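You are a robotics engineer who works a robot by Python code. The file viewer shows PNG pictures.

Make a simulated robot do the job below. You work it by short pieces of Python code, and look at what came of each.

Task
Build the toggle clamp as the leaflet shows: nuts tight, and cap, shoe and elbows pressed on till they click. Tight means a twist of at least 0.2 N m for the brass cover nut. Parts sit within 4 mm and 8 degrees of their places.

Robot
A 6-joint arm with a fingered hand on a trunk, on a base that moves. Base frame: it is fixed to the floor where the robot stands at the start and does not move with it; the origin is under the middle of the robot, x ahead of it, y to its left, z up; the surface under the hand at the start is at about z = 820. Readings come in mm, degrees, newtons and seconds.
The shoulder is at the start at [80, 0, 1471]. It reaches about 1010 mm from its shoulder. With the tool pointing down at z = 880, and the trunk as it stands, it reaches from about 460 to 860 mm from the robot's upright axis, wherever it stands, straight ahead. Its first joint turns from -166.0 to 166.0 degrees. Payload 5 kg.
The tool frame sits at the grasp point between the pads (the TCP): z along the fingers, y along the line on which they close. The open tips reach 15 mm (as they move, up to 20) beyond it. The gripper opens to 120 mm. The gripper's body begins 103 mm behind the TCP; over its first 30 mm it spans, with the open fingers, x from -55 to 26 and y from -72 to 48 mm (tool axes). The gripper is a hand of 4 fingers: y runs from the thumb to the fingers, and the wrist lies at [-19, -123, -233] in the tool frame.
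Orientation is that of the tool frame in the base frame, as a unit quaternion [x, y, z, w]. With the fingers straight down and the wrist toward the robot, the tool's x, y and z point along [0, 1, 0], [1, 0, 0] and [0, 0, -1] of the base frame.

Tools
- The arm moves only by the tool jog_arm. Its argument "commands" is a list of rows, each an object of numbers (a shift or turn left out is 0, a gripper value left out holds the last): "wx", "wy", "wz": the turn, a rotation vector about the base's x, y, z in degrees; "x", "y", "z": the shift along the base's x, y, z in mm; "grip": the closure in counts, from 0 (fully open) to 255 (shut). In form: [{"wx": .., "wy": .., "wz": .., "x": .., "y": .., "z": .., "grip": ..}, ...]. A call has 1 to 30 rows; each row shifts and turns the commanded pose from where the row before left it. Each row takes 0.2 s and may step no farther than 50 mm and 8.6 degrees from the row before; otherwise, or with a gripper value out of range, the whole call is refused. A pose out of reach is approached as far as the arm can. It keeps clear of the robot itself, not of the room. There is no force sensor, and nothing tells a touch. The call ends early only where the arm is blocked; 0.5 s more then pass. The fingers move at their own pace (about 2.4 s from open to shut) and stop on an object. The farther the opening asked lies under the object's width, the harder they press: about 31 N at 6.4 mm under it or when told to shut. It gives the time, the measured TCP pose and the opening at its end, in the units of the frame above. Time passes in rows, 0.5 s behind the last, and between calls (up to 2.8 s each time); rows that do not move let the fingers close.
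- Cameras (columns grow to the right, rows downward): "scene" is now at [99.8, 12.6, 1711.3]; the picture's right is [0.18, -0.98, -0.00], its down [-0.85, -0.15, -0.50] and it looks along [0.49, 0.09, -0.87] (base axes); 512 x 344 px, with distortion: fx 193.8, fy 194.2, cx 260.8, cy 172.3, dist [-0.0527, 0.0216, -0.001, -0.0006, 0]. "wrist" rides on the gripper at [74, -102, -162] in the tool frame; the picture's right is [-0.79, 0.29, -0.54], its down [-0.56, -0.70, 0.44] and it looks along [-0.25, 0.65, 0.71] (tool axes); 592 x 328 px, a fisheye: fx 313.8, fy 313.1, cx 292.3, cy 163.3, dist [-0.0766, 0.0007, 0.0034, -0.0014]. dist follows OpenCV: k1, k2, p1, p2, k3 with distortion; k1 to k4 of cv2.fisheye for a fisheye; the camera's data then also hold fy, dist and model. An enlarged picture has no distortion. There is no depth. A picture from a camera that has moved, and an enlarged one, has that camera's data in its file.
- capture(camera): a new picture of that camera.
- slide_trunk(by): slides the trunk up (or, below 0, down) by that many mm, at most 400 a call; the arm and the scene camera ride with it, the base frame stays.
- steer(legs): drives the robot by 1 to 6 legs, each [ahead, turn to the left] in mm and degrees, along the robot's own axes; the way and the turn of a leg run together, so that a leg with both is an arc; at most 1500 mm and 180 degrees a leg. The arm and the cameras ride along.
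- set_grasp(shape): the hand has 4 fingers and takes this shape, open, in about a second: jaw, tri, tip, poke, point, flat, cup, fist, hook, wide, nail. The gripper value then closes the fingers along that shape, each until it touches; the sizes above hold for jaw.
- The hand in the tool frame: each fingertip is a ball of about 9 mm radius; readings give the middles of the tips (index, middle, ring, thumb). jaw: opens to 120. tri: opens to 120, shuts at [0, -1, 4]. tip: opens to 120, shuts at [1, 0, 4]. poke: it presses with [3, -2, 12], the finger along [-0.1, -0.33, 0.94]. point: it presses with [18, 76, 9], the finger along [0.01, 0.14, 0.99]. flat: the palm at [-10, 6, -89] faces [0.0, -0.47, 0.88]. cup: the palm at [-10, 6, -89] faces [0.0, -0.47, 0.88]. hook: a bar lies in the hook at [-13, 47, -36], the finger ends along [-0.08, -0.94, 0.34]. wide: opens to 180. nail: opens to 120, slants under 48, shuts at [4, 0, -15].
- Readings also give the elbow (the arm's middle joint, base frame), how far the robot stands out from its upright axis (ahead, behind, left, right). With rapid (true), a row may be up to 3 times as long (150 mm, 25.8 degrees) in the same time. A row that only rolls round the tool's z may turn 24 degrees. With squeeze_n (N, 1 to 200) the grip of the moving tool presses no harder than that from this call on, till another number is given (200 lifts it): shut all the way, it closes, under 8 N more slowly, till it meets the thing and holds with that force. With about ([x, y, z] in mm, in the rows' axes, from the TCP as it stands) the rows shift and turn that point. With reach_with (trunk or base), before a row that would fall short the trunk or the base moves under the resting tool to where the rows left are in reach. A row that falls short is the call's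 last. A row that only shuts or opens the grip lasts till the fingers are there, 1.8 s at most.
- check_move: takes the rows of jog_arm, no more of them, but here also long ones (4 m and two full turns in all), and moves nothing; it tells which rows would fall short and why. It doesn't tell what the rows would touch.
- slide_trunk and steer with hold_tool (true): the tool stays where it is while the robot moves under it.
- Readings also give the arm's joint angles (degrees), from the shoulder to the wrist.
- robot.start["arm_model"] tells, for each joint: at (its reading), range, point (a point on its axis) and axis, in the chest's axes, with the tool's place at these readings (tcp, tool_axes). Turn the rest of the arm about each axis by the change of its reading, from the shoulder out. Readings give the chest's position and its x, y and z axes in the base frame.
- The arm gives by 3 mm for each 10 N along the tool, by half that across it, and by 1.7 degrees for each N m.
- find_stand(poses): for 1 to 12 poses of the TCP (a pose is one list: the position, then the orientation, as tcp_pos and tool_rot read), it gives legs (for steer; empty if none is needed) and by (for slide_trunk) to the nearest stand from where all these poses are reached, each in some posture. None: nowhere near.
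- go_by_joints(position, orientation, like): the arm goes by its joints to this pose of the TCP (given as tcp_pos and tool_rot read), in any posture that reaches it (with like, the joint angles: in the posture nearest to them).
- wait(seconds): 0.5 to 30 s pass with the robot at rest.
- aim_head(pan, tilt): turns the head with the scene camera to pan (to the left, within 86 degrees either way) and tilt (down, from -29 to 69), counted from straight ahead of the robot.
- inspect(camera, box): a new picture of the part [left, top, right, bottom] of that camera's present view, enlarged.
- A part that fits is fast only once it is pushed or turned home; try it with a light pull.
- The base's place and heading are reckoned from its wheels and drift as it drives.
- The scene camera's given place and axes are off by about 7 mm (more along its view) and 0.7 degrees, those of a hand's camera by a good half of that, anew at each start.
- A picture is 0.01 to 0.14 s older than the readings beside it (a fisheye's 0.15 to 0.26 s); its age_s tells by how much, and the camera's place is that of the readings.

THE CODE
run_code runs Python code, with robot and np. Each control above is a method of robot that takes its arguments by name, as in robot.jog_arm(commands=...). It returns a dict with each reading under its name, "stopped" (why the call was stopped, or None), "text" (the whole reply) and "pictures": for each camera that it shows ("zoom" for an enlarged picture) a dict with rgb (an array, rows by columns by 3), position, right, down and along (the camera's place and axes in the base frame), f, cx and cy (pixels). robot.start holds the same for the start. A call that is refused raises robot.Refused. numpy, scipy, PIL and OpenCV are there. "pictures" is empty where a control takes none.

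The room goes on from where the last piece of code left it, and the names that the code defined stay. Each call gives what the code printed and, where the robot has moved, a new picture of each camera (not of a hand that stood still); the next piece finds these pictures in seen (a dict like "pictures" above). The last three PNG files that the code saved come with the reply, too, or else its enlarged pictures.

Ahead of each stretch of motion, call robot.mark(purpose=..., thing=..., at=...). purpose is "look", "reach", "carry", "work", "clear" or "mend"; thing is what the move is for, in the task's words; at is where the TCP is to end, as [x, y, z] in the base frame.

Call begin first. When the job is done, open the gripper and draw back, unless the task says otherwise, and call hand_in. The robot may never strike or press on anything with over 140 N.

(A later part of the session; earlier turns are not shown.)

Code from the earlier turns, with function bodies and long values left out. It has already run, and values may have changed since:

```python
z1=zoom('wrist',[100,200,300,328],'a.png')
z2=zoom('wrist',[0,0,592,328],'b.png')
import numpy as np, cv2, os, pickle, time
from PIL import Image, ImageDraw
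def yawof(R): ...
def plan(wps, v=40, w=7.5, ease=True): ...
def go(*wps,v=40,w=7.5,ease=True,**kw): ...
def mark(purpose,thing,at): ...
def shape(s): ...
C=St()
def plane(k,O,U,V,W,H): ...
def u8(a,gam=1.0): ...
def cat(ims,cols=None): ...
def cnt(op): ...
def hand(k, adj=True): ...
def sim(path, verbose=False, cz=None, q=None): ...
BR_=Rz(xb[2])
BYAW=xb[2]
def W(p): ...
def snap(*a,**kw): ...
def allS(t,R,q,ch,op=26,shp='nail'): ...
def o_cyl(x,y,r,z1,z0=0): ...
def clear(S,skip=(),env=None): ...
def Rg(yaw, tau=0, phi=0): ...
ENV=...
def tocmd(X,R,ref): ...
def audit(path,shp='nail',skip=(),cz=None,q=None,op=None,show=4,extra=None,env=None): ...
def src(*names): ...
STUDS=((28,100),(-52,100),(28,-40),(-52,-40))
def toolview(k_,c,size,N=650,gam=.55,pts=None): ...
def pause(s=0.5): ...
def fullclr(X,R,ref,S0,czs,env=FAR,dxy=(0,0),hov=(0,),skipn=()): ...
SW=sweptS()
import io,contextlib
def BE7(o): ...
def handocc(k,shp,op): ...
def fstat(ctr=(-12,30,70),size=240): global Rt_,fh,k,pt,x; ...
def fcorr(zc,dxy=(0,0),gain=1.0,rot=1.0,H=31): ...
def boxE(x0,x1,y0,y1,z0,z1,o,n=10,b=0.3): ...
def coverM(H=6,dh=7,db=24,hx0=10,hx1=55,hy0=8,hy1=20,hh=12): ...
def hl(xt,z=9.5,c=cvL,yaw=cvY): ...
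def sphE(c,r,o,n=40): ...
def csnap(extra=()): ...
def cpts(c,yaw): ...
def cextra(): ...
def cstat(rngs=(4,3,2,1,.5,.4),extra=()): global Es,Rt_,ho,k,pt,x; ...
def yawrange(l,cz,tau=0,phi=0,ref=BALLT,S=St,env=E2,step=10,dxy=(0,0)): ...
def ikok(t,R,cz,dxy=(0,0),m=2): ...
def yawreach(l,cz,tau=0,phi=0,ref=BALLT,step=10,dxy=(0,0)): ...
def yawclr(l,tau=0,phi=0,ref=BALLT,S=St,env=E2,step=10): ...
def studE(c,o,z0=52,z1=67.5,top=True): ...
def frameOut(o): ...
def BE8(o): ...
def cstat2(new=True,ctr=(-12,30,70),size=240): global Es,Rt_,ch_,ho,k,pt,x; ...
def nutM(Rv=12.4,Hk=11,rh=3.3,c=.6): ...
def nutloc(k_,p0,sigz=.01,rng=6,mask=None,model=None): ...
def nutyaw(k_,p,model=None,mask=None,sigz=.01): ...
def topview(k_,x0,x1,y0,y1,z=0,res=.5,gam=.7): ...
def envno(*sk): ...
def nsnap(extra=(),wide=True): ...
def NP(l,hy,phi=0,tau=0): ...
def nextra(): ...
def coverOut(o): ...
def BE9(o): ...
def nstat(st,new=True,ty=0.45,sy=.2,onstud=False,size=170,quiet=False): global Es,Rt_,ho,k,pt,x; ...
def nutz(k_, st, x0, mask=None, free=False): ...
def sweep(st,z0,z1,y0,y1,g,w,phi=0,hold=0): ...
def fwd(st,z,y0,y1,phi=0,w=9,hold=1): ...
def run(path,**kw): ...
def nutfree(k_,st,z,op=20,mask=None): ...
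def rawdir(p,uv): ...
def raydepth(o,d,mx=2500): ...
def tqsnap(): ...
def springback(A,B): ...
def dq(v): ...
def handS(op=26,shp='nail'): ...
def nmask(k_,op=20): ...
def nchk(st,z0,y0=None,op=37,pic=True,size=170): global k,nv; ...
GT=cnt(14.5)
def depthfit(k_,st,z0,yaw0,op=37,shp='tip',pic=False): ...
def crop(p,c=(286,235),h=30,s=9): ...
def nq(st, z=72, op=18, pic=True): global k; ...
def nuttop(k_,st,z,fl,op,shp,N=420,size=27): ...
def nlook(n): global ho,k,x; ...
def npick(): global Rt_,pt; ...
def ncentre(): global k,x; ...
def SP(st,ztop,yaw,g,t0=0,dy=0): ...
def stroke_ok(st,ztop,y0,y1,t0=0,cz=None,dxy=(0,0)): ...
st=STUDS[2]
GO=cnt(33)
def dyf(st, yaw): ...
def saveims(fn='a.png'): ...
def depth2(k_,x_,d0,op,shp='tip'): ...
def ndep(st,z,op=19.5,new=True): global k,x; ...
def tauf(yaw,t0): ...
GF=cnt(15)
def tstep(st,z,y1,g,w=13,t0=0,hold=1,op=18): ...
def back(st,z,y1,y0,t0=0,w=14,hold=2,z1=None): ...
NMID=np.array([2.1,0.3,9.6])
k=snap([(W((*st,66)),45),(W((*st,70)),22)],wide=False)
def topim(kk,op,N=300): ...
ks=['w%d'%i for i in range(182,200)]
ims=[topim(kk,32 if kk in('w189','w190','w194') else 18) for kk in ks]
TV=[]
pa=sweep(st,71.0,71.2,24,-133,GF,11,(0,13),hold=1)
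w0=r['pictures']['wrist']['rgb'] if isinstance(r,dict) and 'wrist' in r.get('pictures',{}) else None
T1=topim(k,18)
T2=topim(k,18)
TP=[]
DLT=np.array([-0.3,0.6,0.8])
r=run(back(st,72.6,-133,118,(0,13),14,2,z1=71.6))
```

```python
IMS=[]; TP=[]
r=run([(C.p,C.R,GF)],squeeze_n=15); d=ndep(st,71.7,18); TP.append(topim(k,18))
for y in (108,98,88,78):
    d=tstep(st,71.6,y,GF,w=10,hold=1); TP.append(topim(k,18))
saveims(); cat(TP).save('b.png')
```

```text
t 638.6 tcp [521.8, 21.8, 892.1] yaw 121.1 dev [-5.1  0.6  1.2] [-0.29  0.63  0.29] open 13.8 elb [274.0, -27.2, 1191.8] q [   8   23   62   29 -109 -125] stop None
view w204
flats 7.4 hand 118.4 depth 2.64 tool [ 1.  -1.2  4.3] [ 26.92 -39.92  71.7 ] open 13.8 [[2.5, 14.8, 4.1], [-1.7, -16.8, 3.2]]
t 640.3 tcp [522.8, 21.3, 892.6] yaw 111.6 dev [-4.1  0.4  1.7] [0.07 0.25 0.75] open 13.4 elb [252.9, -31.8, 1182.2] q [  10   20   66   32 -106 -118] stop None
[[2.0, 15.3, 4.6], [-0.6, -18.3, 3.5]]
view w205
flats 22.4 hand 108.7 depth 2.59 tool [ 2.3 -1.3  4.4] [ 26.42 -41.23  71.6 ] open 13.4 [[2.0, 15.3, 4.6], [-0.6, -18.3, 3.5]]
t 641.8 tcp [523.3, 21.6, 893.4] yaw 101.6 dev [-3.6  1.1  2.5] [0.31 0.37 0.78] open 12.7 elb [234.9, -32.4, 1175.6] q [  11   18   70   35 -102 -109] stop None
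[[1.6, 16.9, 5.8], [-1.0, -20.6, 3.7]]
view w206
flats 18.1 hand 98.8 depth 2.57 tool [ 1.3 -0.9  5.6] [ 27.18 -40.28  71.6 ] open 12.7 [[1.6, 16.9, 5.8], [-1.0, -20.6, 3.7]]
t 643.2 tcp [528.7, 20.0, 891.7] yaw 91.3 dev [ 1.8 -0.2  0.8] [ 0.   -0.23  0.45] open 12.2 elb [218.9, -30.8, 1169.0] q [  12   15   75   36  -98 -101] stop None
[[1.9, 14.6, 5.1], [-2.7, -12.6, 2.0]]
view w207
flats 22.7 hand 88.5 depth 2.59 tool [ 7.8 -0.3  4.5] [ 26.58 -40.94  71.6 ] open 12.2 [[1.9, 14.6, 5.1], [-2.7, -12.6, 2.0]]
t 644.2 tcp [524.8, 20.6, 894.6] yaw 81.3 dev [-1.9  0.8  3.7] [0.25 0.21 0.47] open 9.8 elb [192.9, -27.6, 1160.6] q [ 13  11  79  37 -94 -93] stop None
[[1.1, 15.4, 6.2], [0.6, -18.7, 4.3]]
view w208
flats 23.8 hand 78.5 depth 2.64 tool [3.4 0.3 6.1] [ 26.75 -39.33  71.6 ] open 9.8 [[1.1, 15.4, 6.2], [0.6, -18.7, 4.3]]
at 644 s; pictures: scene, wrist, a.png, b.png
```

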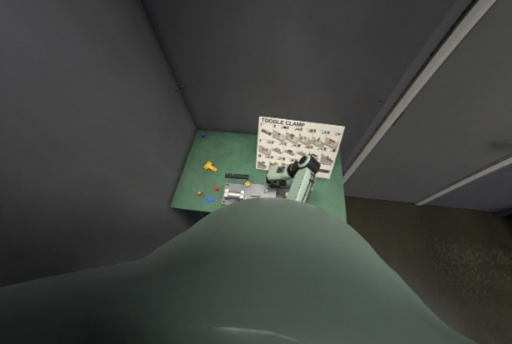

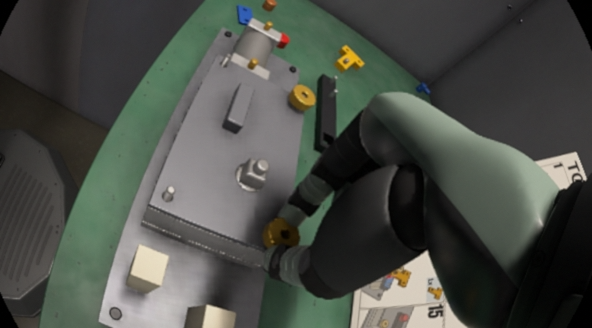

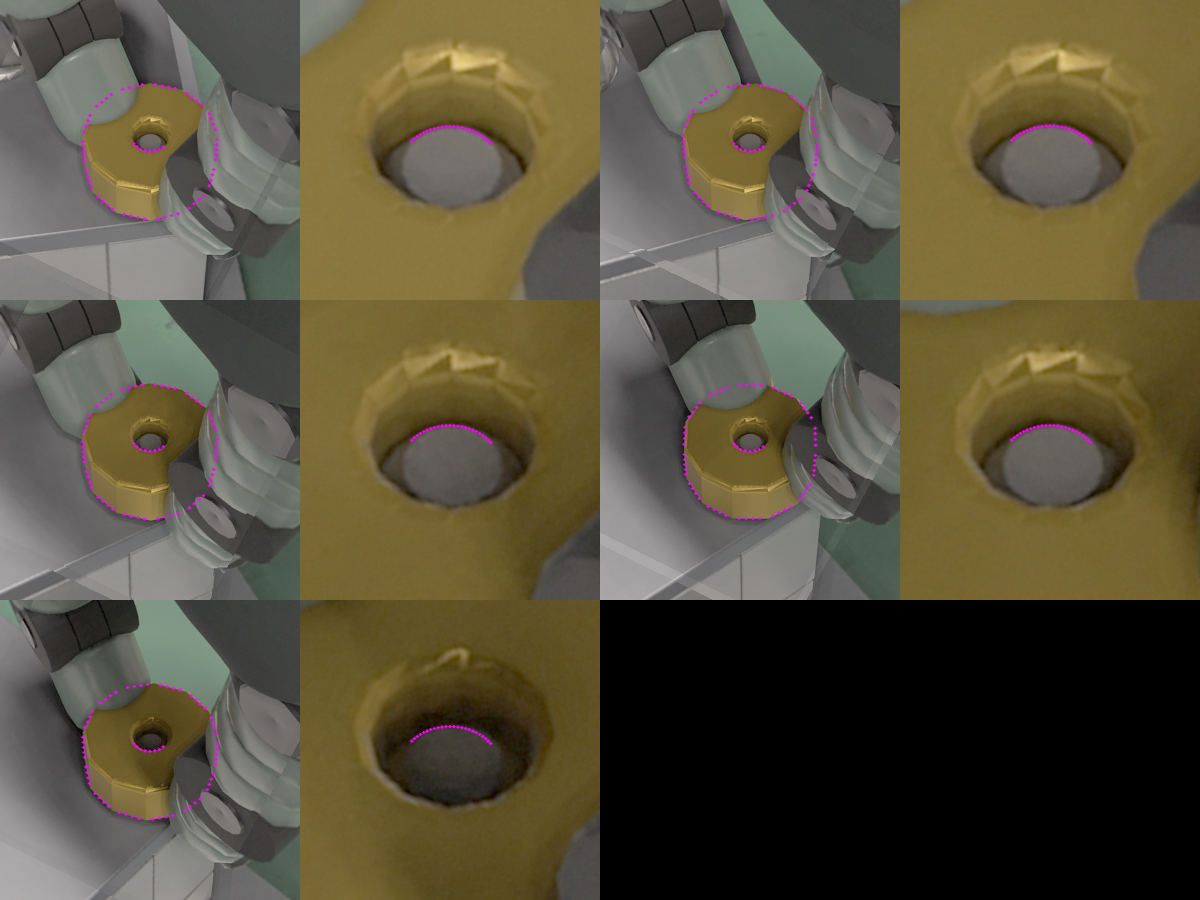

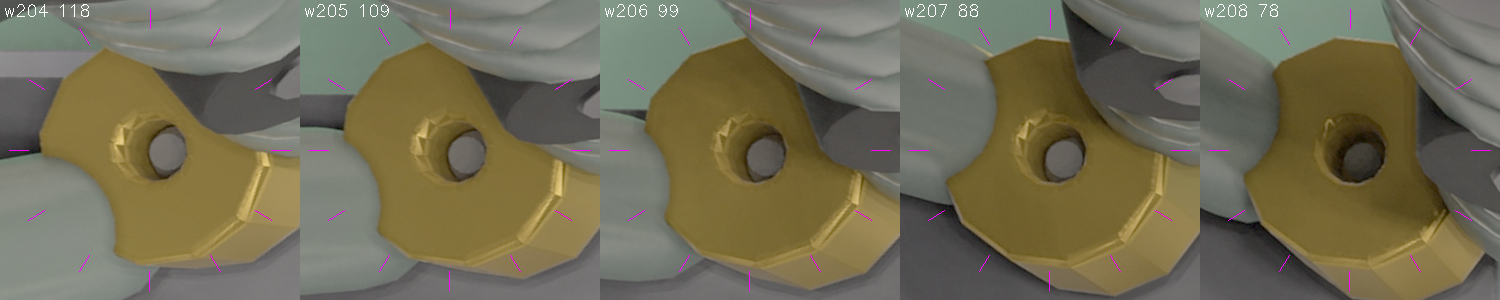

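```python
IMS=[]
r=run([(C.p,C.R,GO)]*2); d=ndep(st,71.7,32)
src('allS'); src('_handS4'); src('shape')
def yawrow(st_,z,op,shp,skip,t0=0,rng=range(150,-151,-10),dy=0):
    out=[]; nm={}
    for yaw in rng:
        R=Rg(yaw+BYAW,tauf(yaw,t0),0); ref=np.array([2.1 if shp=='tip' else 0.6,0.3-dy,9.6]); t=W((*st_,z-5.3))-R@ref
        c=clear(allS(t,R,None,None,op,shp),skip=skip); out.append(c[0][0]); nm[c[0][2]]=1
    return ''.join('%4.0f'%a for a in out)+' '+','.join(nm)
print('          '+''.join('%4d'%a for a in range(150,-151,-10)))
for n_,s_ in zip(('FL','NL','FR','NR'),STUDS):
    for shp,op in (('tip',15),('tip',31),('tri',11),('tri',28)):
        print(n_,shp,op,yawrow(s_,71.7,op,shp,('s'+n_,'frame','nut'+n_)))
```

```text
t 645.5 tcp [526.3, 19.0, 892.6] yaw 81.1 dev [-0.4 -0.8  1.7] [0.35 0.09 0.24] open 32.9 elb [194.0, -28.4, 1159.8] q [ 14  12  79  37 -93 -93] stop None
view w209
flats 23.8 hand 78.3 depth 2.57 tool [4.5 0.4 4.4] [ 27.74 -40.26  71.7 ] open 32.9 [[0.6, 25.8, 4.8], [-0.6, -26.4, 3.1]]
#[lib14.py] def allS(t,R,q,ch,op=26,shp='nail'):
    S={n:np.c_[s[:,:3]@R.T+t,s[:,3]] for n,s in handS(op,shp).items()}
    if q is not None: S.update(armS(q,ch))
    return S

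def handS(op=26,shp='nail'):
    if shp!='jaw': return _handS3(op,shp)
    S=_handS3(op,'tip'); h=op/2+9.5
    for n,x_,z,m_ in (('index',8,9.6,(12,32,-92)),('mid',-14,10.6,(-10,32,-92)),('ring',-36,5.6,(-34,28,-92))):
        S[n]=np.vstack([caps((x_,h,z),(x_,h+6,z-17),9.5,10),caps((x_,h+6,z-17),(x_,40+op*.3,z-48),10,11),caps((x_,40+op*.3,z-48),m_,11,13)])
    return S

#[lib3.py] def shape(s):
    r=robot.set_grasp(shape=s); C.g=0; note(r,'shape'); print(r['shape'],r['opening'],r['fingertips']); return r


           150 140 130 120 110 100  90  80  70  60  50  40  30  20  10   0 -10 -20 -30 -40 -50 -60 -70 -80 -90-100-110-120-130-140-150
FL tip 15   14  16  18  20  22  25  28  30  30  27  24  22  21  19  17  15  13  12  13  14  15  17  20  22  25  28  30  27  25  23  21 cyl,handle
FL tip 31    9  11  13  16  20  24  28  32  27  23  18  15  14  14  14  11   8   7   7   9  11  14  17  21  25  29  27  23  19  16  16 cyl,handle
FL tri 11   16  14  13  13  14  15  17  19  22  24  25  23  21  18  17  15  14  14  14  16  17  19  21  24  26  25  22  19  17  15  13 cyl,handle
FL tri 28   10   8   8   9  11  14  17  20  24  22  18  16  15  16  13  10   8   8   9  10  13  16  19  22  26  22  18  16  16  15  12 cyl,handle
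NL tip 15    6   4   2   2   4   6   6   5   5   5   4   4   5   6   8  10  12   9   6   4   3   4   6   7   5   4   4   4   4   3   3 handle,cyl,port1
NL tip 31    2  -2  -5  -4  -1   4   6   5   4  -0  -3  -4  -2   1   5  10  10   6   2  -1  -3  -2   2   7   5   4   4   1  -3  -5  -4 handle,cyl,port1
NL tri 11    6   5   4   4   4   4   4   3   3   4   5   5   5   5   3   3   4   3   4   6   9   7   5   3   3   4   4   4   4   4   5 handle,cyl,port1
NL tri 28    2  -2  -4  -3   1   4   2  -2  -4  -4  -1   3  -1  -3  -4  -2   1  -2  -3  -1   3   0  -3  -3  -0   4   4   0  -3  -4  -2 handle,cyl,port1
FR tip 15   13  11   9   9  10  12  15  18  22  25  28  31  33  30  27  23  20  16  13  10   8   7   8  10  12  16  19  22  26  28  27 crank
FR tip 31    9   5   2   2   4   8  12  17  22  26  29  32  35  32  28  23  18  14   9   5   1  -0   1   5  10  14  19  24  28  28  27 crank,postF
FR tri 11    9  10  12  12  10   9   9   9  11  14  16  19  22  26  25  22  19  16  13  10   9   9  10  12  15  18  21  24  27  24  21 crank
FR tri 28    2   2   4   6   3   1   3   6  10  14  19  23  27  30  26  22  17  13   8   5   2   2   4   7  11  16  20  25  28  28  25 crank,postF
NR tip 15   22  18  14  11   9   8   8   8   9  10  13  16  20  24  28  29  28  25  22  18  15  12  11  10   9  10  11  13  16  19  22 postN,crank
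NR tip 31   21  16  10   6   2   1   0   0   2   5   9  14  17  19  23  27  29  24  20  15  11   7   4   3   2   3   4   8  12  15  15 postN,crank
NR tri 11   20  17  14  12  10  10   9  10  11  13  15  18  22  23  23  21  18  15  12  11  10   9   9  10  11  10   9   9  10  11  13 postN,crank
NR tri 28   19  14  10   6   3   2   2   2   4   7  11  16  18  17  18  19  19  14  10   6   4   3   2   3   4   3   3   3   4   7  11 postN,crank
at 646 s; pictures: scene, wrist, 3056_zoom.png, 3057_zoom.png, 3058_zoom.png
```

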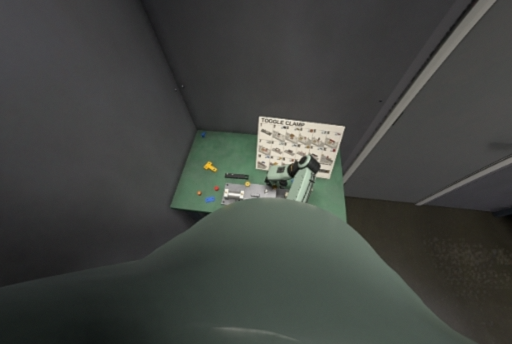

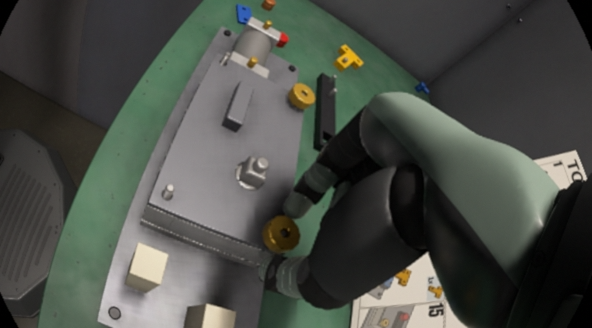

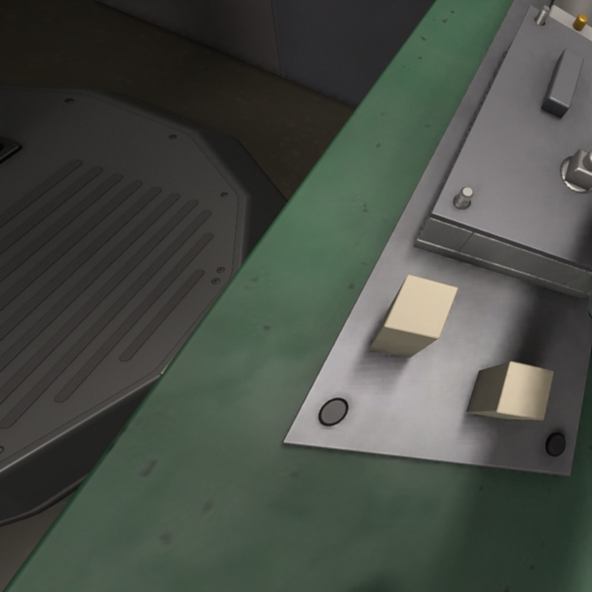

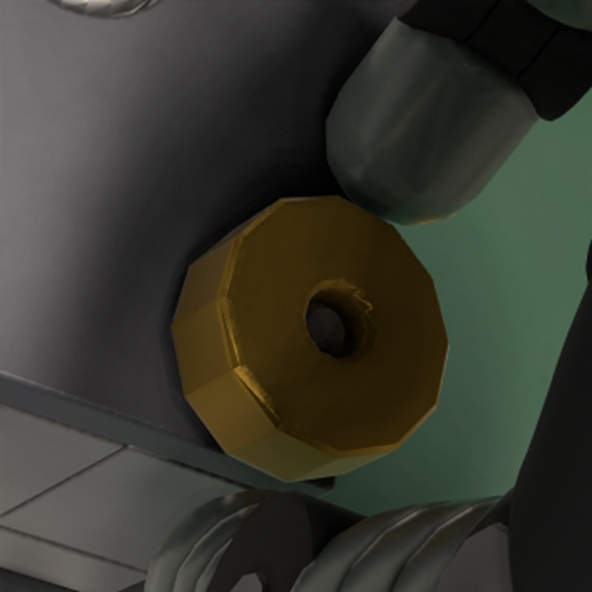

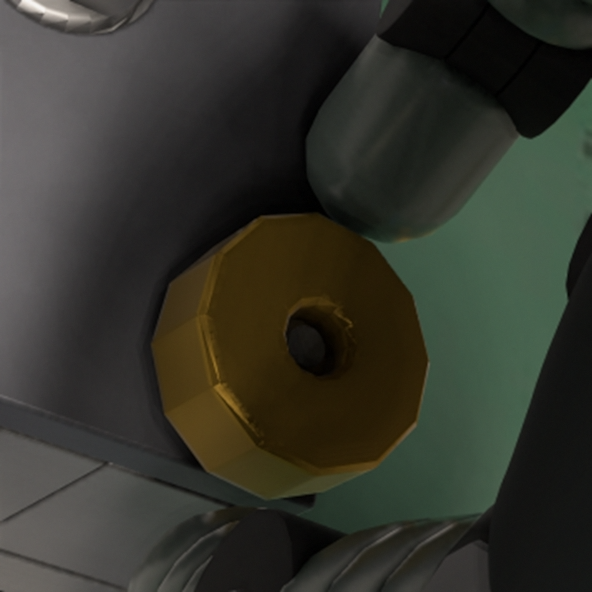

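```python
ENV['nutFR']=o_cyl((28,-40),12.5,71.8) if False else None
ENV.pop('nutFR')
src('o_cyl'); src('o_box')
for yaw in (100,118):
  for z in (95,100,105):
    R=Rg(yaw+BYAW,0,0); print(yaw,z,fullclr(W((*st,z)),R,NMID,SW,(C.r['chest position'][2],),env=ENV)[:3])
```

```text
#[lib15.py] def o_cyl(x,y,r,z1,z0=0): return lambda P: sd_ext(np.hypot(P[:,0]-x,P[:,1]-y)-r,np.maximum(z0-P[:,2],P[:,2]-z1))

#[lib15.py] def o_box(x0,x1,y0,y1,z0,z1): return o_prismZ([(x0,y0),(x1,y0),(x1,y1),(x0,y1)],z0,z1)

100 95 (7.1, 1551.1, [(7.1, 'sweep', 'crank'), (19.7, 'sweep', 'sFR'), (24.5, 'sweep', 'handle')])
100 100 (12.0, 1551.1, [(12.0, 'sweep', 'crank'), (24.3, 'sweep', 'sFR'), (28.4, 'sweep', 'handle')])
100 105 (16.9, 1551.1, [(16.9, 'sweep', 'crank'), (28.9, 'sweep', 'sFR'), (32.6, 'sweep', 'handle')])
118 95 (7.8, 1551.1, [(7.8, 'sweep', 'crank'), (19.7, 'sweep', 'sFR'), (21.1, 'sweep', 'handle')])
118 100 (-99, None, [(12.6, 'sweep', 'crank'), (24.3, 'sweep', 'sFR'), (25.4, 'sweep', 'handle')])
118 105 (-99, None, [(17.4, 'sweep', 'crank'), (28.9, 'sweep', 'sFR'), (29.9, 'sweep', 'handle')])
at 646 s; pictures: none, as the robot has not moved
```

```python
TMID=np.array([0.8,1.3,9.6])
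def TP_(st,ztop,yaw,g,t0=0,dy=0):
    R=Rg(yaw+BYAW,tauf(yaw,t0),0); return tocmd(W((*st,ztop-5.3)),R,TMID-[0,dy,0])-DLT,R,g
mark('reach','brass cover nut',TP_(st,71.6,100,0)[0])
r=go(SP(st,88,80,GO),SP(st,102,100,GO),v=14,w=8)
shape('tri'); SHP='tri'
GO3=cnt(31)
pa=[(C.p,C.R,GO3)]+plan([TP_(st,86,100,GO3),TP_(st,71.6,100,GO3)],10,8); pa+=[pa[-1]]*2
audit(pa,'tri',op=30,skip=('sFR',),show=3)
r=run(pa); IMS=[]; d=ndep(st,71.7,30); saveims()
Image.fromarray(toolview(k,[2,0,0],90,N=700,pts=[(.8,1.3,4.3)])).save('b.png')
```

```text
t 647.6 tcp [523.6, 20.0, 920.0] yaw 103.1 dev [-3.3 -0.6 -1.3] [-0.15  0.33  0.29] open 32.2 elb [237.2, -32.2, 1174.1] q [  11   18   76   35 -107 -108] stop None
tri 112.7 [[11.5, 67.2, 5.0], [-11.7, 64.5, 4.7], [-33.6, -8.9, -64.7], [0.5, -68.7, 2.3]]
margins [152.9  83.9  67.3 128.9   8.6  61.1] err 0.02 max step [0.1 0.2 1.5 0.2 1.1 0.8]
rows 8 [(-0.9, 'mid', 'frame', 5), (1.9, 'index', 'crank', 5), (30.3, 'thumb', 'postF', 5)]
t 652.1 tcp [523.5, 19.1, 891.3] yaw 103.2 dev [-2.4 -0.2  0.4] [-0.04  0.34  0.4 ] open 31.8 elb [241.6, -31.1, 1177.2] q [  11   18   70   34 -103 -111] stop None
view w210
flats 23.5 hand 100.4 depth 2.64 tool [1.6 0.3 3. ] [ 26.98 -41.73  71.7 ] open 31.8 [[11.2, 23.7, 4.0], [-12.5, 23.6, 5.5], [-0.3, -25.1, 3.1]]
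at 652 s; pictures: scene, wrist, a.png, b.png
```

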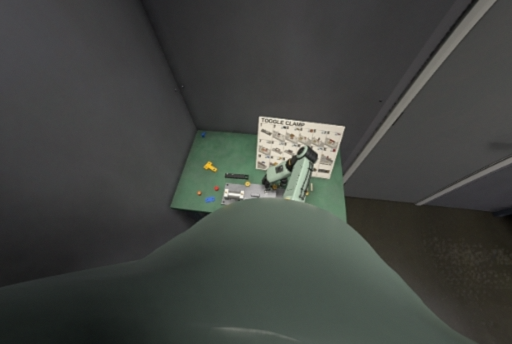

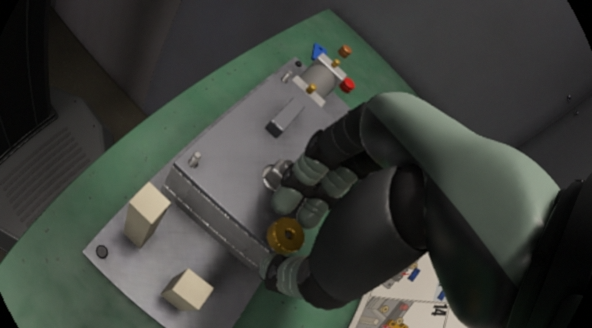

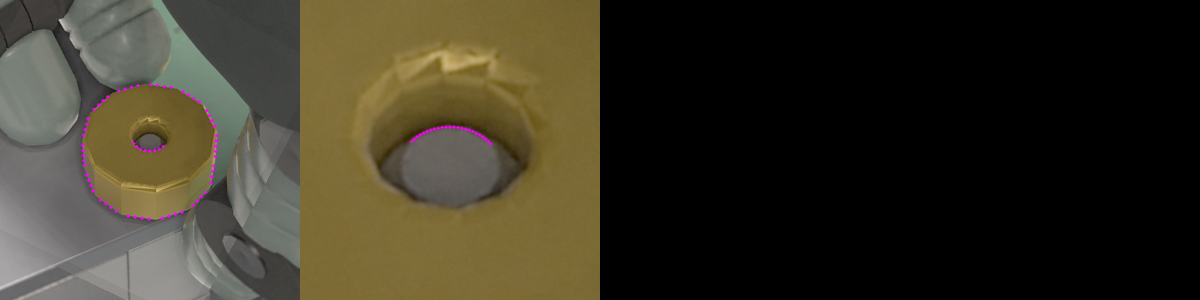

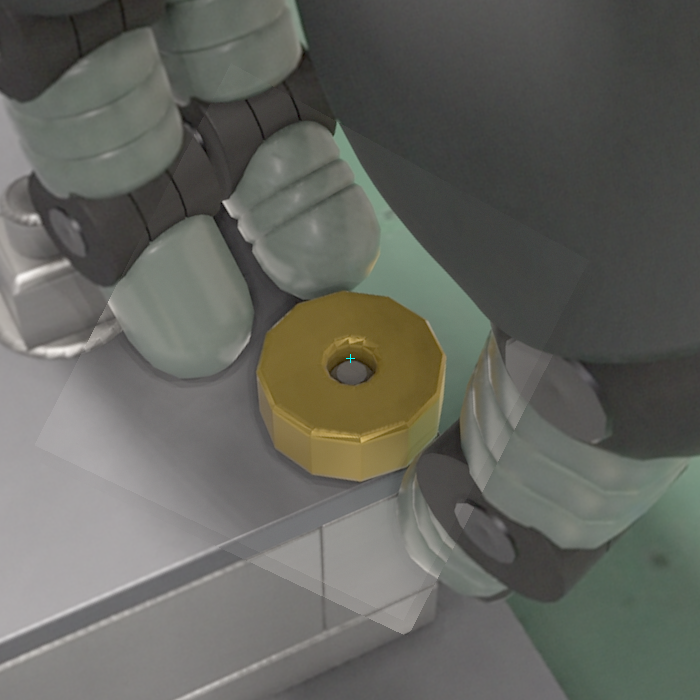

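```python
IMS=[]; TP=[]
def t3(st,z,y1,g,w=20,hold=1,op=14):
    y0=yawof(C.R)-BYAW; n=max(1,int(np.ceil(abs(y1-y0)/w-1e-6)))
    pa=[TP_(st,z,y0+(y1-y0)*(i+1)/n,g) for i in range(n)]; pa+=[pa[-1]]*hold
    r=run(pa); d=ndep(st,71.7,op); TP.append(topim(k,op)); return d
mark('work','brass cover nut',C.p)
r=run([(C.p,C.R,GT)],squeeze_n=35); d=ndep(st,71.7,14); TP.append(topim(k,14))
for y in (80,60,40): t3(st,71.6,y,GT)
saveims(); cat(TP).save('b.png')
```

```text
t 654.1 tcp [522.2, 17.4, 890.8] yaw 103.0 dev [-3.7 -1.9 -0.1] [-0.24  0.09  0.16] open 13.0 elb [240.1, -33.2, 1175.2] q [  11   18   70   34 -103 -111] stop None
view w211
flats 24.0 hand 100.2 depth 2.63 tool [0.8 1.8 2.9] [ 26.08 -41.85  71.7 ] open 13.0 [[11.0, 12.7, 4.1], [-13.2, 11.1, 2.4], [3.8, -12.2, 1.6]]
t 655.0 tcp [522.2, 18.3, 892.5] yaw 83.3 dev [-3.2 -0.8  1.6] [0.02 0.34 0.53] open 12.3 elb [196.2, -28.5, 1159.4] q [ 13  12  79  37 -95 -95] stop None
view w212
flats 24.0 hand 80.5 depth 2.61 tool [1.3 1.2 4.2] [ 26.79 -40.91  71.7 ] open 12.3 [[11.2, 14.8, 4.9], [-11.6, 12.5, 3.9], [1.4, -16.8, 3.6]]
t 656.0 tcp [522.9, 19.1, 892.8] yaw 63.3 dev [-1.9  0.1  1.9] [-0.06  0.25  0.48] open 13.6 elb [155.1, -17.7, 1148.2] q [ 14   5  87  36 -85 -78] stop None
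view w213
flats 23.6 hand 60.5 depth 2.60 tool [0.3 1.8 4.2] [ 28.77 -40.7   71.7 ] open 13.6 [[12.1, 14.5, 4.0], [-10.9, 13.3, 4.0], [-1.1, -16.1, 3.3]]
t 657.1 tcp [522.4, 18.8, 892.8] yaw 43.2 dev [-1.8 -0.3  1.9] [0.26 0.01 0.41] open 9.4 elb [109.7, -9.2, 1142.3] q [ 12  -1  94  32 -73 -60] stop None
view w214
flats 26.9 hand 40.4 depth 2.67 tool [2.  1.1 4.1] [ 26.72 -39.91  71.7 ] open 9.4 [[11.7, 13.8, 5.4], [-11.7, 12.8, 5.4], [0.1, -16.3, 3.4]]
at 658 s; pictures: scene, wrist, a.png, b.png
```

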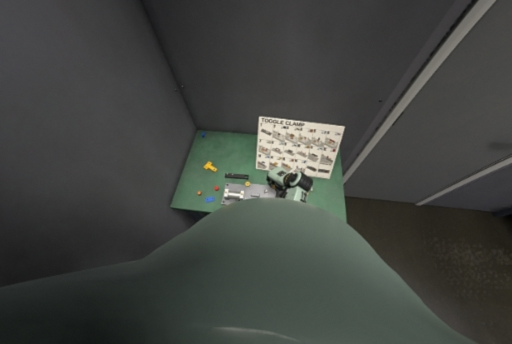

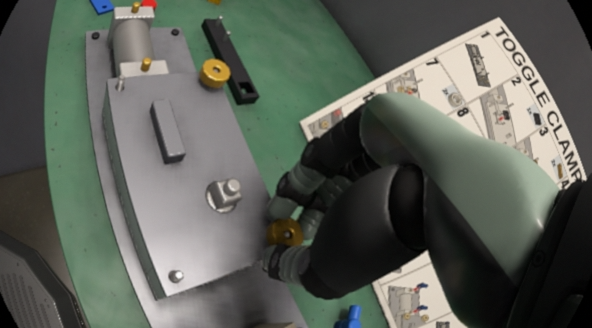

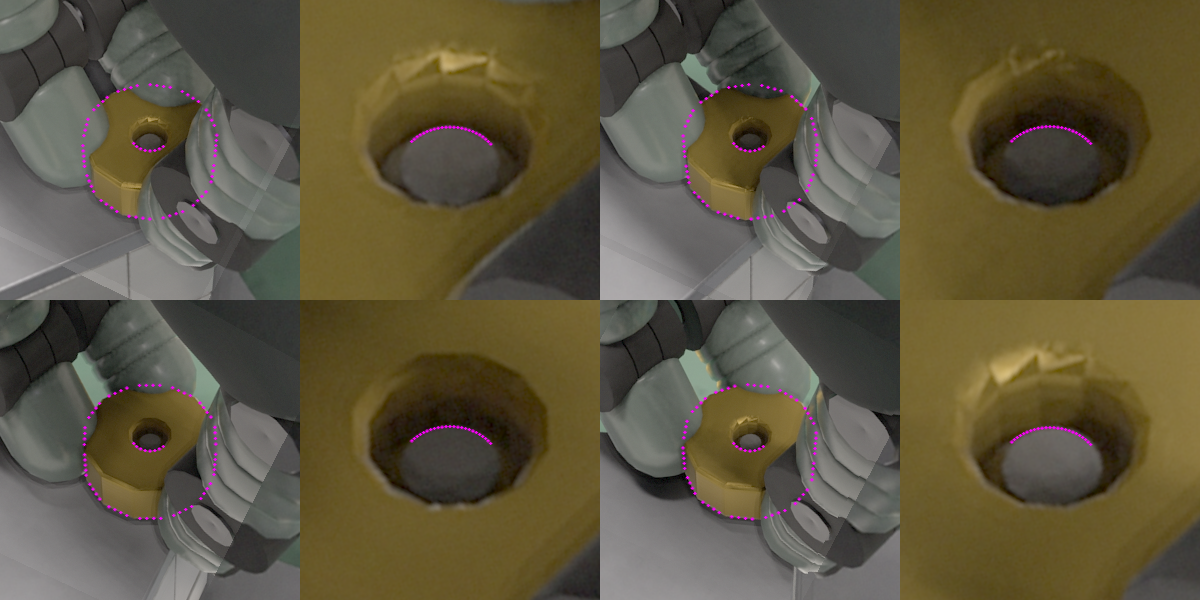

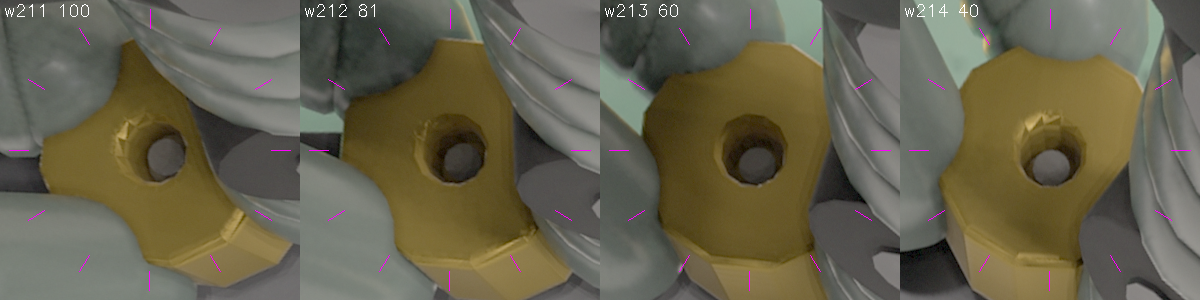

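```python
IMS=[]; TP=[]
y0=40; ys=[28,6,-16,-38,-60,-82,-104]
pa=[TP_(st,71.6,y,GT) for y in ys]
sim(pa,True)
r=run(pa); w0=r['pictures']['wrist']; print(w0['age_s'],[f_ for f_ in C.r['fingertips'] if f_[2]>-10])
z1=robot.inspect(camera='wrist',box=[234.,174.,344.,284.])['pictures']['zoom']
d=ndep(st,71.7,14); TP.append(topim(k,14))
z2=robot.inspect(camera='wrist',box=[234.,174.,344.,284.])['pictures']['zoom']
w1=robot.capture(camera='wrist')['pictures']['wrist']
up=lambda p: cv2.resize(u8(p['rgb'][174:284,234:344].astype(float)/255,.55) if False else (255*(p['rgb'][174:284,234:344]/255.)**.55).astype(np.uint8),(550,550),interpolation=cv2.INTER_CUBIC)
gm=lambda p: cv2.resize((255*(p['rgb']/255.)**.55).astype(np.uint8),(550,550))
Image.fromarray(np.vstack([np.hstack([up(w0),up(w1)]),np.hstack([gm(z1),gm(z2)])])).save('b.png'); saveims()
```

```text
margins [144.9  57.7  45.4 127.2   8.2  57.7] err 0.01 max step [ 8.5  7.1  9.4 21.5 14.1 36.1]
t 660.4 tcp [521.4, 23.0, 892.2] yaw -100.7 dev [-3.1  0.6  1.3] [-0.28 -0.55  0.52] open 11.1 elb [200.5, 40.8, 1159.7] q [ -18   12   78  -34 -107  114] stop None
Traceback (most recent call last):
  File "code351", line 5, in <module>
    r=run(pa); w0=r['pictures']['wrist']; print(w0['age_s'],[f_ for f_ in C.r['fingertips'] if f_[2]>-10])
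                  ~~~~~~~~~~~~~^^^^^^^^^
KeyError: 'wrist'
at 660 s; pictures: scene, wrist
```

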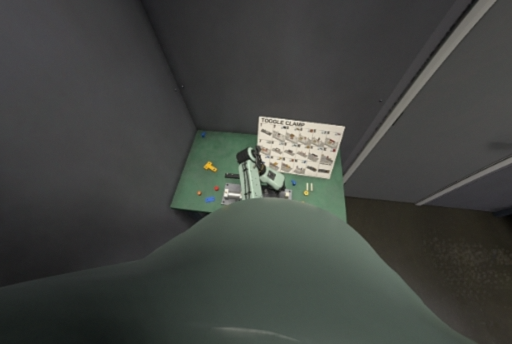

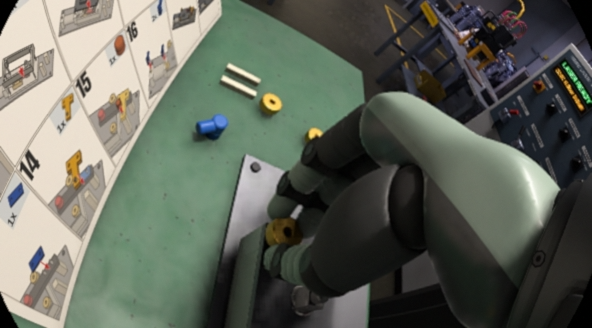

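```python
w0=seen['wrist']; print(w0['age_s'],[f_ for f_ in C.r['fingertips'] if f_[2]>-10])
w1=robot.capture(camera='wrist')['pictures']['wrist']
d=ndep(st,71.7,14); TP.append(topim(k,14))
up=lambda p: cv2.resize((255*(p['rgb'][164:294,224:354]/255.)**.55).astype(np.uint8),(780,780),interpolation=cv2.INTER_CUBIC)
Image.fromarray(np.hstack([up(w0),up(w1)])).save('b.png'); cat([IMS[-1],TP[-1]]).save('a.png')
```

```text
0.252 [[12.3, 15.5, 5.2], [-11.2, 14.9, 5.4], [-0.4, -17.6, 3.5]]
view w215
flats 25.1 hand -103.5 depth 2.67 tool [3.2 1.5 4.3] [ 28.57 -41.58  71.7 ] open 11.1 [[12.3, 15.5, 5.2], [-11.2, 14.9, 5.4], [-0.4, -17.6, 3.5]]
at 661 s; pictures: b.png, a.png
```

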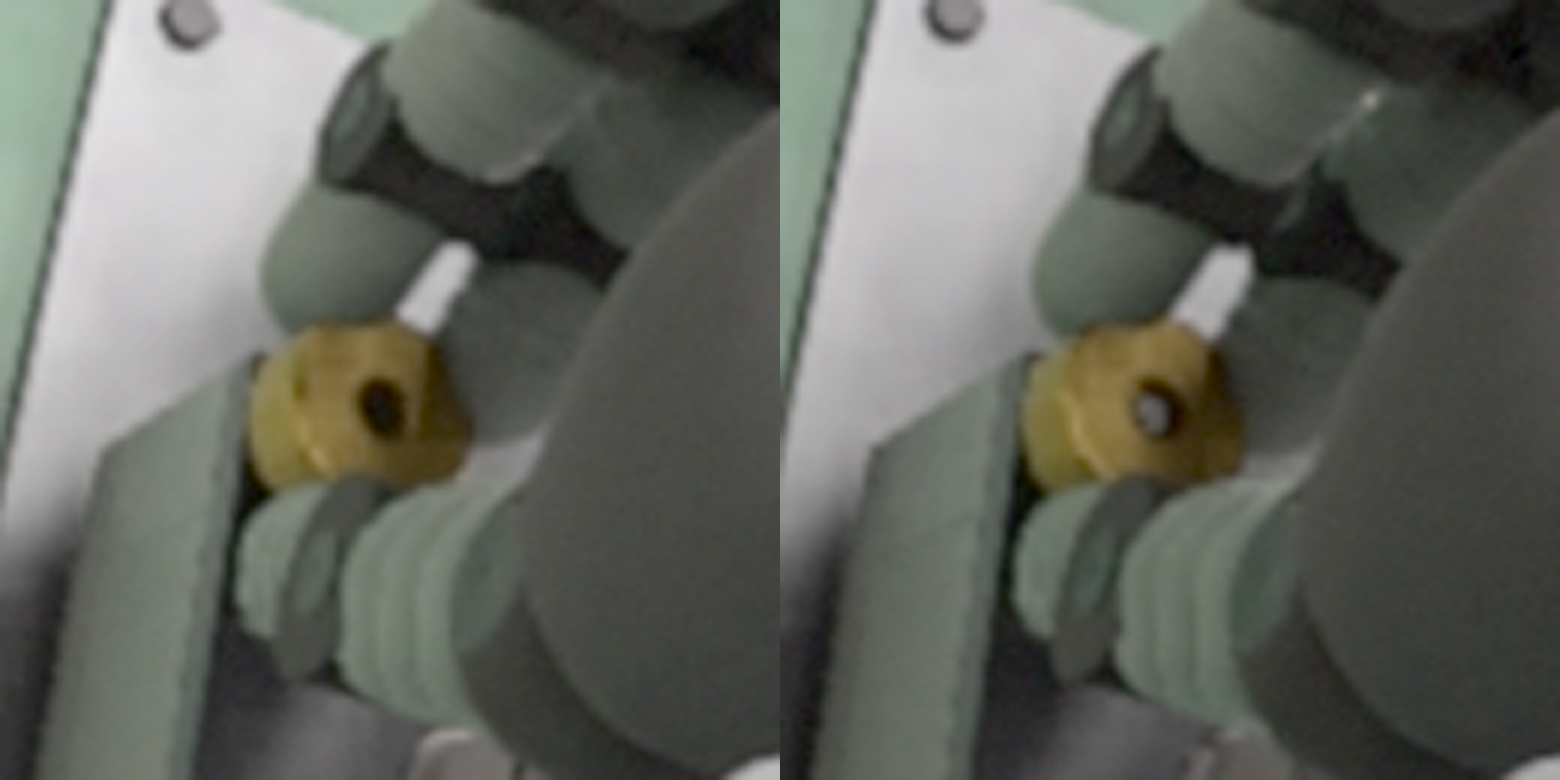

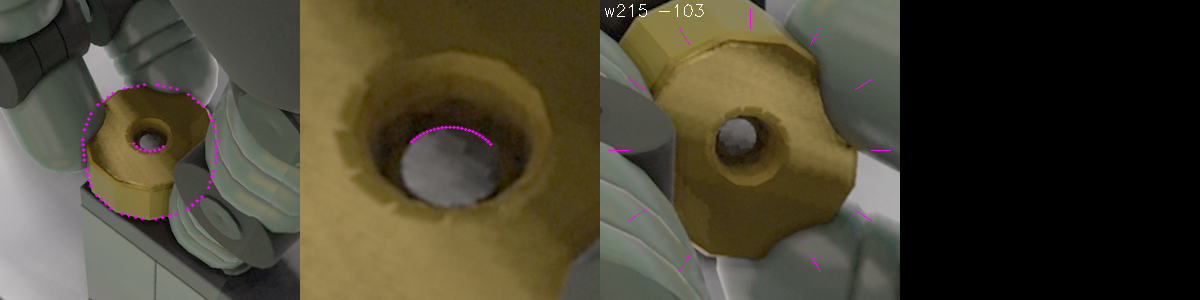

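```python
IMS=[]; TP=[]
pa=[TP_(st,71.6,y,GT) for y in np.linspace(-104,-92,5)[1:]]; pa+=[pa[-1]]
r=run(pa,squeeze_n=12); d=ndep(st,71.7,14); TP.append(topim(k,14))
cat([IMS[-1],TP[-1]]).save('a.png')
```

```text
t 662.5 tcp [520.6, 20.1, 892.3] yaw -88.6 dev [-3.5 -2.2  1.4] [-0.23 -0.23  0.56] open 11.7 elb [173.9, 35.6, 1155.6] q [ -19    9   83  -36 -102  104] stop None
view w216
flats 30.0 hand -91.5 depth 2.68 tool [3.2 1.2 4.1] [ 28.24 -41.55  71.7 ] open 11.7 [[11.4, 13.8, 3.6], [-12.1, 13.4, 4.5], [0.2, -17.5, 2.4]]
at 663 s; pictures: scene, wrist, a.png
```

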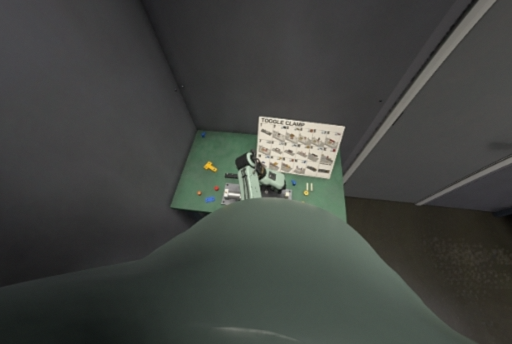

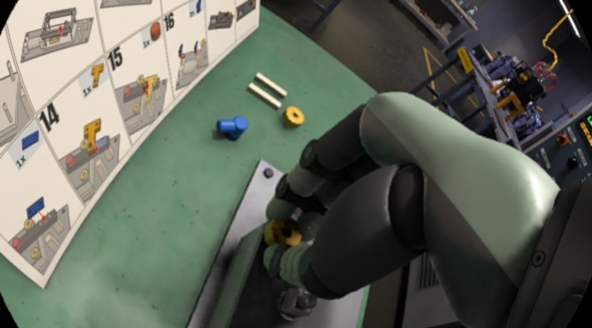

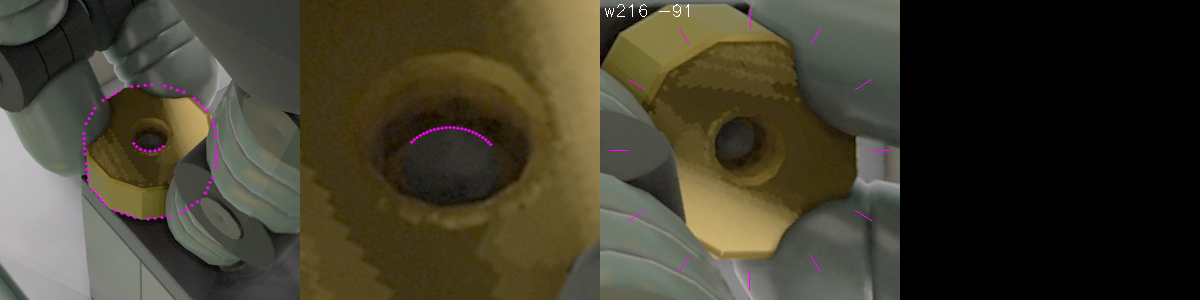

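```python
r=run([(C.p,C.R,GO3)]*2); d=ndep(st,71.7,30); TP.append(topim(k,30))
cat([IMS[-1],TP[-1]]).save('a.png')
```

```text
t 663.7 tcp [520.1, 20.5, 892.0] yaw -88.6 dev [-4.  -1.8  1.1] [ 0.12 -0.11  0.56] open 29.4 elb [177.5, 34.5, 1155.1] q [ -19    9   83  -36 -102  103] stop None
view w217
flats 2.8 hand -91.4 depth 2.64 tool [3.5 1.9 4. ] [ 28.82 -42.01  71.7 ] open 29.4 [[11.5, 23.9, 3.7], [-11.5, 24.4, 4.9], [-0.1, -24.8, 3.6]]
at 664 s; pictures: scene, wrist, a.png
```

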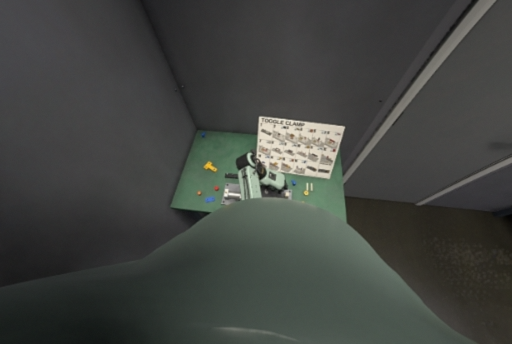

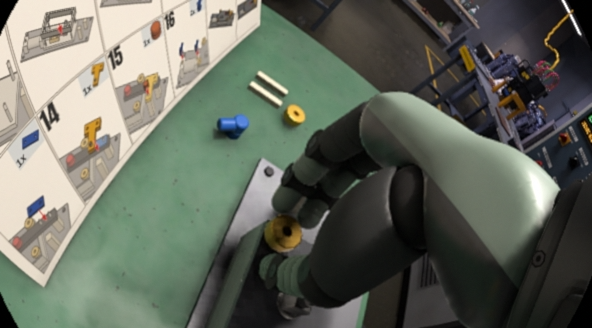

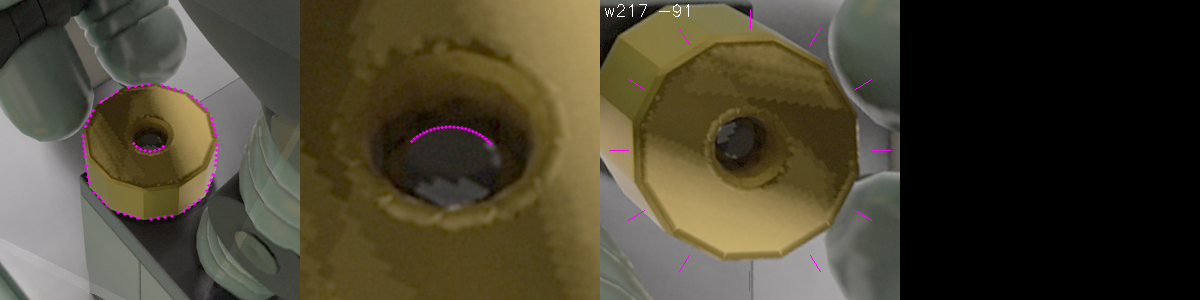

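```python
IMS=[]; TP=[]
pa=[TP_(st,72.4,y,GO3) for y in (-85,-72,-58,-44,-30,-16,-2)]+[TP_(st,71.6,10,GO3)]*2
r=run(pa,squeeze_n=35)
r=run([(C.p,C.R,GT)]+[TP_(st,71.6,y,GT) for y in (-1,-21,-41,-61,-81,-93,-93)])
d=ndep(st,71.7,14); TP.append(topim(k,14))
p0=np.array(C.r['tcp_pos']); c0=C.p.copy()
r=run([(c0+[0,0,7],C.R,GT)]); print('up',np.array(C.r['tcp_pos'])-p0,[f_ for f_ in C.r['fingertips'] if f_[2]>-10])
for i in range(2):
    r=pause(0.5); print('up',np.array(C.r['tcp_pos'])-p0,[f_ for f_ in C.r['fingertips'] if f_[2]>-10])
d=ndep(st,71.7,14); TP.append(topim(k,14))
cat([IMS[0],TP[0],IMS[1],TP[1]]).save('a.png')
```

```text
t 666.0 tcp [521.1, 19.6, 890.9] yaw 13.6 dev [-2.4 -0.1 -0. ] [0.16 0.02 0.83] open 29.7 elb [62.7, 1.4, 1144.4] q [  5  -7 101  13 -59 -22] stop None
t 669.8 tcp [521.0, 21.7, 891.8] yaw -90.0 dev [-3.2 -0.6  0.9] [-0.11 -0.23  0.19] open 13.8 elb [178.7, 35.3, 1152.2] q [ -19    9   82  -36 -102  105] stop None
view w218
flats 2.7 hand -92.7 depth 2.67 tool [3.5 1.5 4. ] [ 29.31 -41.08  71.7 ] open 13.8 [[12.4, 17.0, 4.8], [-12.0, 13.6, 4.3], [0.2, -16.0, 3.3]]
t 671.2 tcp [520.8, 21.6, 896.7] yaw -89.8 dev [-3.4 -0.7 -1.2] [-0.11 -0.23  0.42] open 10.4 elb [178.7, 35.3, 1152.2] q [ -19    9   83  -36 -103  104] stop None
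up [-0.2 -0.1  4.9] [[10.5, 15.7, 5.1], [-10.6, 15.3, 5.3], [0.4, -16.2, 3.9]]
t 671.7 tcp [520.9, 21.6, 896.8] yaw -89.9 dev [-3.3 -0.7 -1.1] [-0.   -0.23  0.3 ] open 10.4 elb [178.7, 35.3, 1152.2] q [ -19    9   83  -36 -103  104] stop None
up [-0.1 -0.1  5. ] [[10.5, 15.7, 5.1], [-10.6, 15.3, 5.3], [0.4, -16.2, 3.9]]
t 672.2 tcp [520.9, 21.6, 896.8] yaw -89.9 dev [-3.3 -0.7 -1.1] [ 0.11 -0.23  0.3 ] open 10.4 elb [178.7, 35.3, 1152.2] q [ -19    9   83  -36 -103  104] stop None
up [-0.1 -0.1  5. ] [[10.5, 15.7, 5.1], [-10.6, 15.3, 5.3], [0.4, -16.2, 3.9]]
view w219
flats 2.4 hand -92.7 depth 2.67 tool [2.1 0.8 9.3] [ 28.55 -40.81  71.7 ] open 10.4 [[10.5, 15.7, 5.1], [-10.6, 15.3, 5.3], [0.4, -16.2, 3.9]]
at 672 s; pictures: scene, wrist
```

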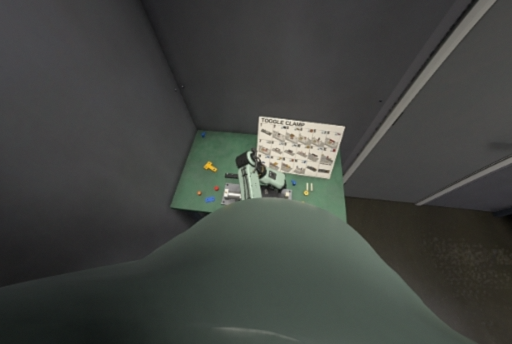

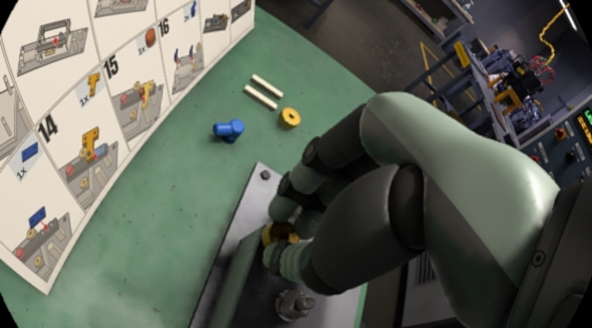

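```python
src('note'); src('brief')
import types
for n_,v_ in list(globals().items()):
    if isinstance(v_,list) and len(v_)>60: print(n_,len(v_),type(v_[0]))
print(C.r.keys()); print(C.r['text'][:1500])
```

```text
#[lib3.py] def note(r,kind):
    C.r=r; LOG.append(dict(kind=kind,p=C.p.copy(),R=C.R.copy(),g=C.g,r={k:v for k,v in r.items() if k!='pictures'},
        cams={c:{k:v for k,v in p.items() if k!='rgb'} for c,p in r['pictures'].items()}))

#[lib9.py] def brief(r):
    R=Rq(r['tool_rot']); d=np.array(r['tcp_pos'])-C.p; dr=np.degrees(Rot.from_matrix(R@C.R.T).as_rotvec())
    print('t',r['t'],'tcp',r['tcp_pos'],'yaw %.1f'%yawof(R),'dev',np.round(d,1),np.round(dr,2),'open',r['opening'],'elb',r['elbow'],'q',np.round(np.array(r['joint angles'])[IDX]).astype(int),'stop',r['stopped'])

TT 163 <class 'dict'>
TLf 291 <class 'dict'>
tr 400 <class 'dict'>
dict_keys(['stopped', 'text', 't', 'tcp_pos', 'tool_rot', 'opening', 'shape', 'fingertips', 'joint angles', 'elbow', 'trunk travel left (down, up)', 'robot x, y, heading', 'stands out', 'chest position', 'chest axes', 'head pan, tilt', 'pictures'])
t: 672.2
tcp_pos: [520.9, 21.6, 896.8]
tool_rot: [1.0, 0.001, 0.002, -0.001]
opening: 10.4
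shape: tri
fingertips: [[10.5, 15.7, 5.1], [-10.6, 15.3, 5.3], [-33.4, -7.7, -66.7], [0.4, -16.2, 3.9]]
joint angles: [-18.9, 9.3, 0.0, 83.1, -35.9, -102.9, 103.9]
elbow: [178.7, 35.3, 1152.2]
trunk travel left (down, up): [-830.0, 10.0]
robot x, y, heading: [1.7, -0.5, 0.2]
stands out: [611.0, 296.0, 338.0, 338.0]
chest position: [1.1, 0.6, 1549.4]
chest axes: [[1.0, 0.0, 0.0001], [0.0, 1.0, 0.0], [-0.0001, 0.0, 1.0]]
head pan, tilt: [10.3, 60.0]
at 672 s; pictures: none, as the robot has not moved
```

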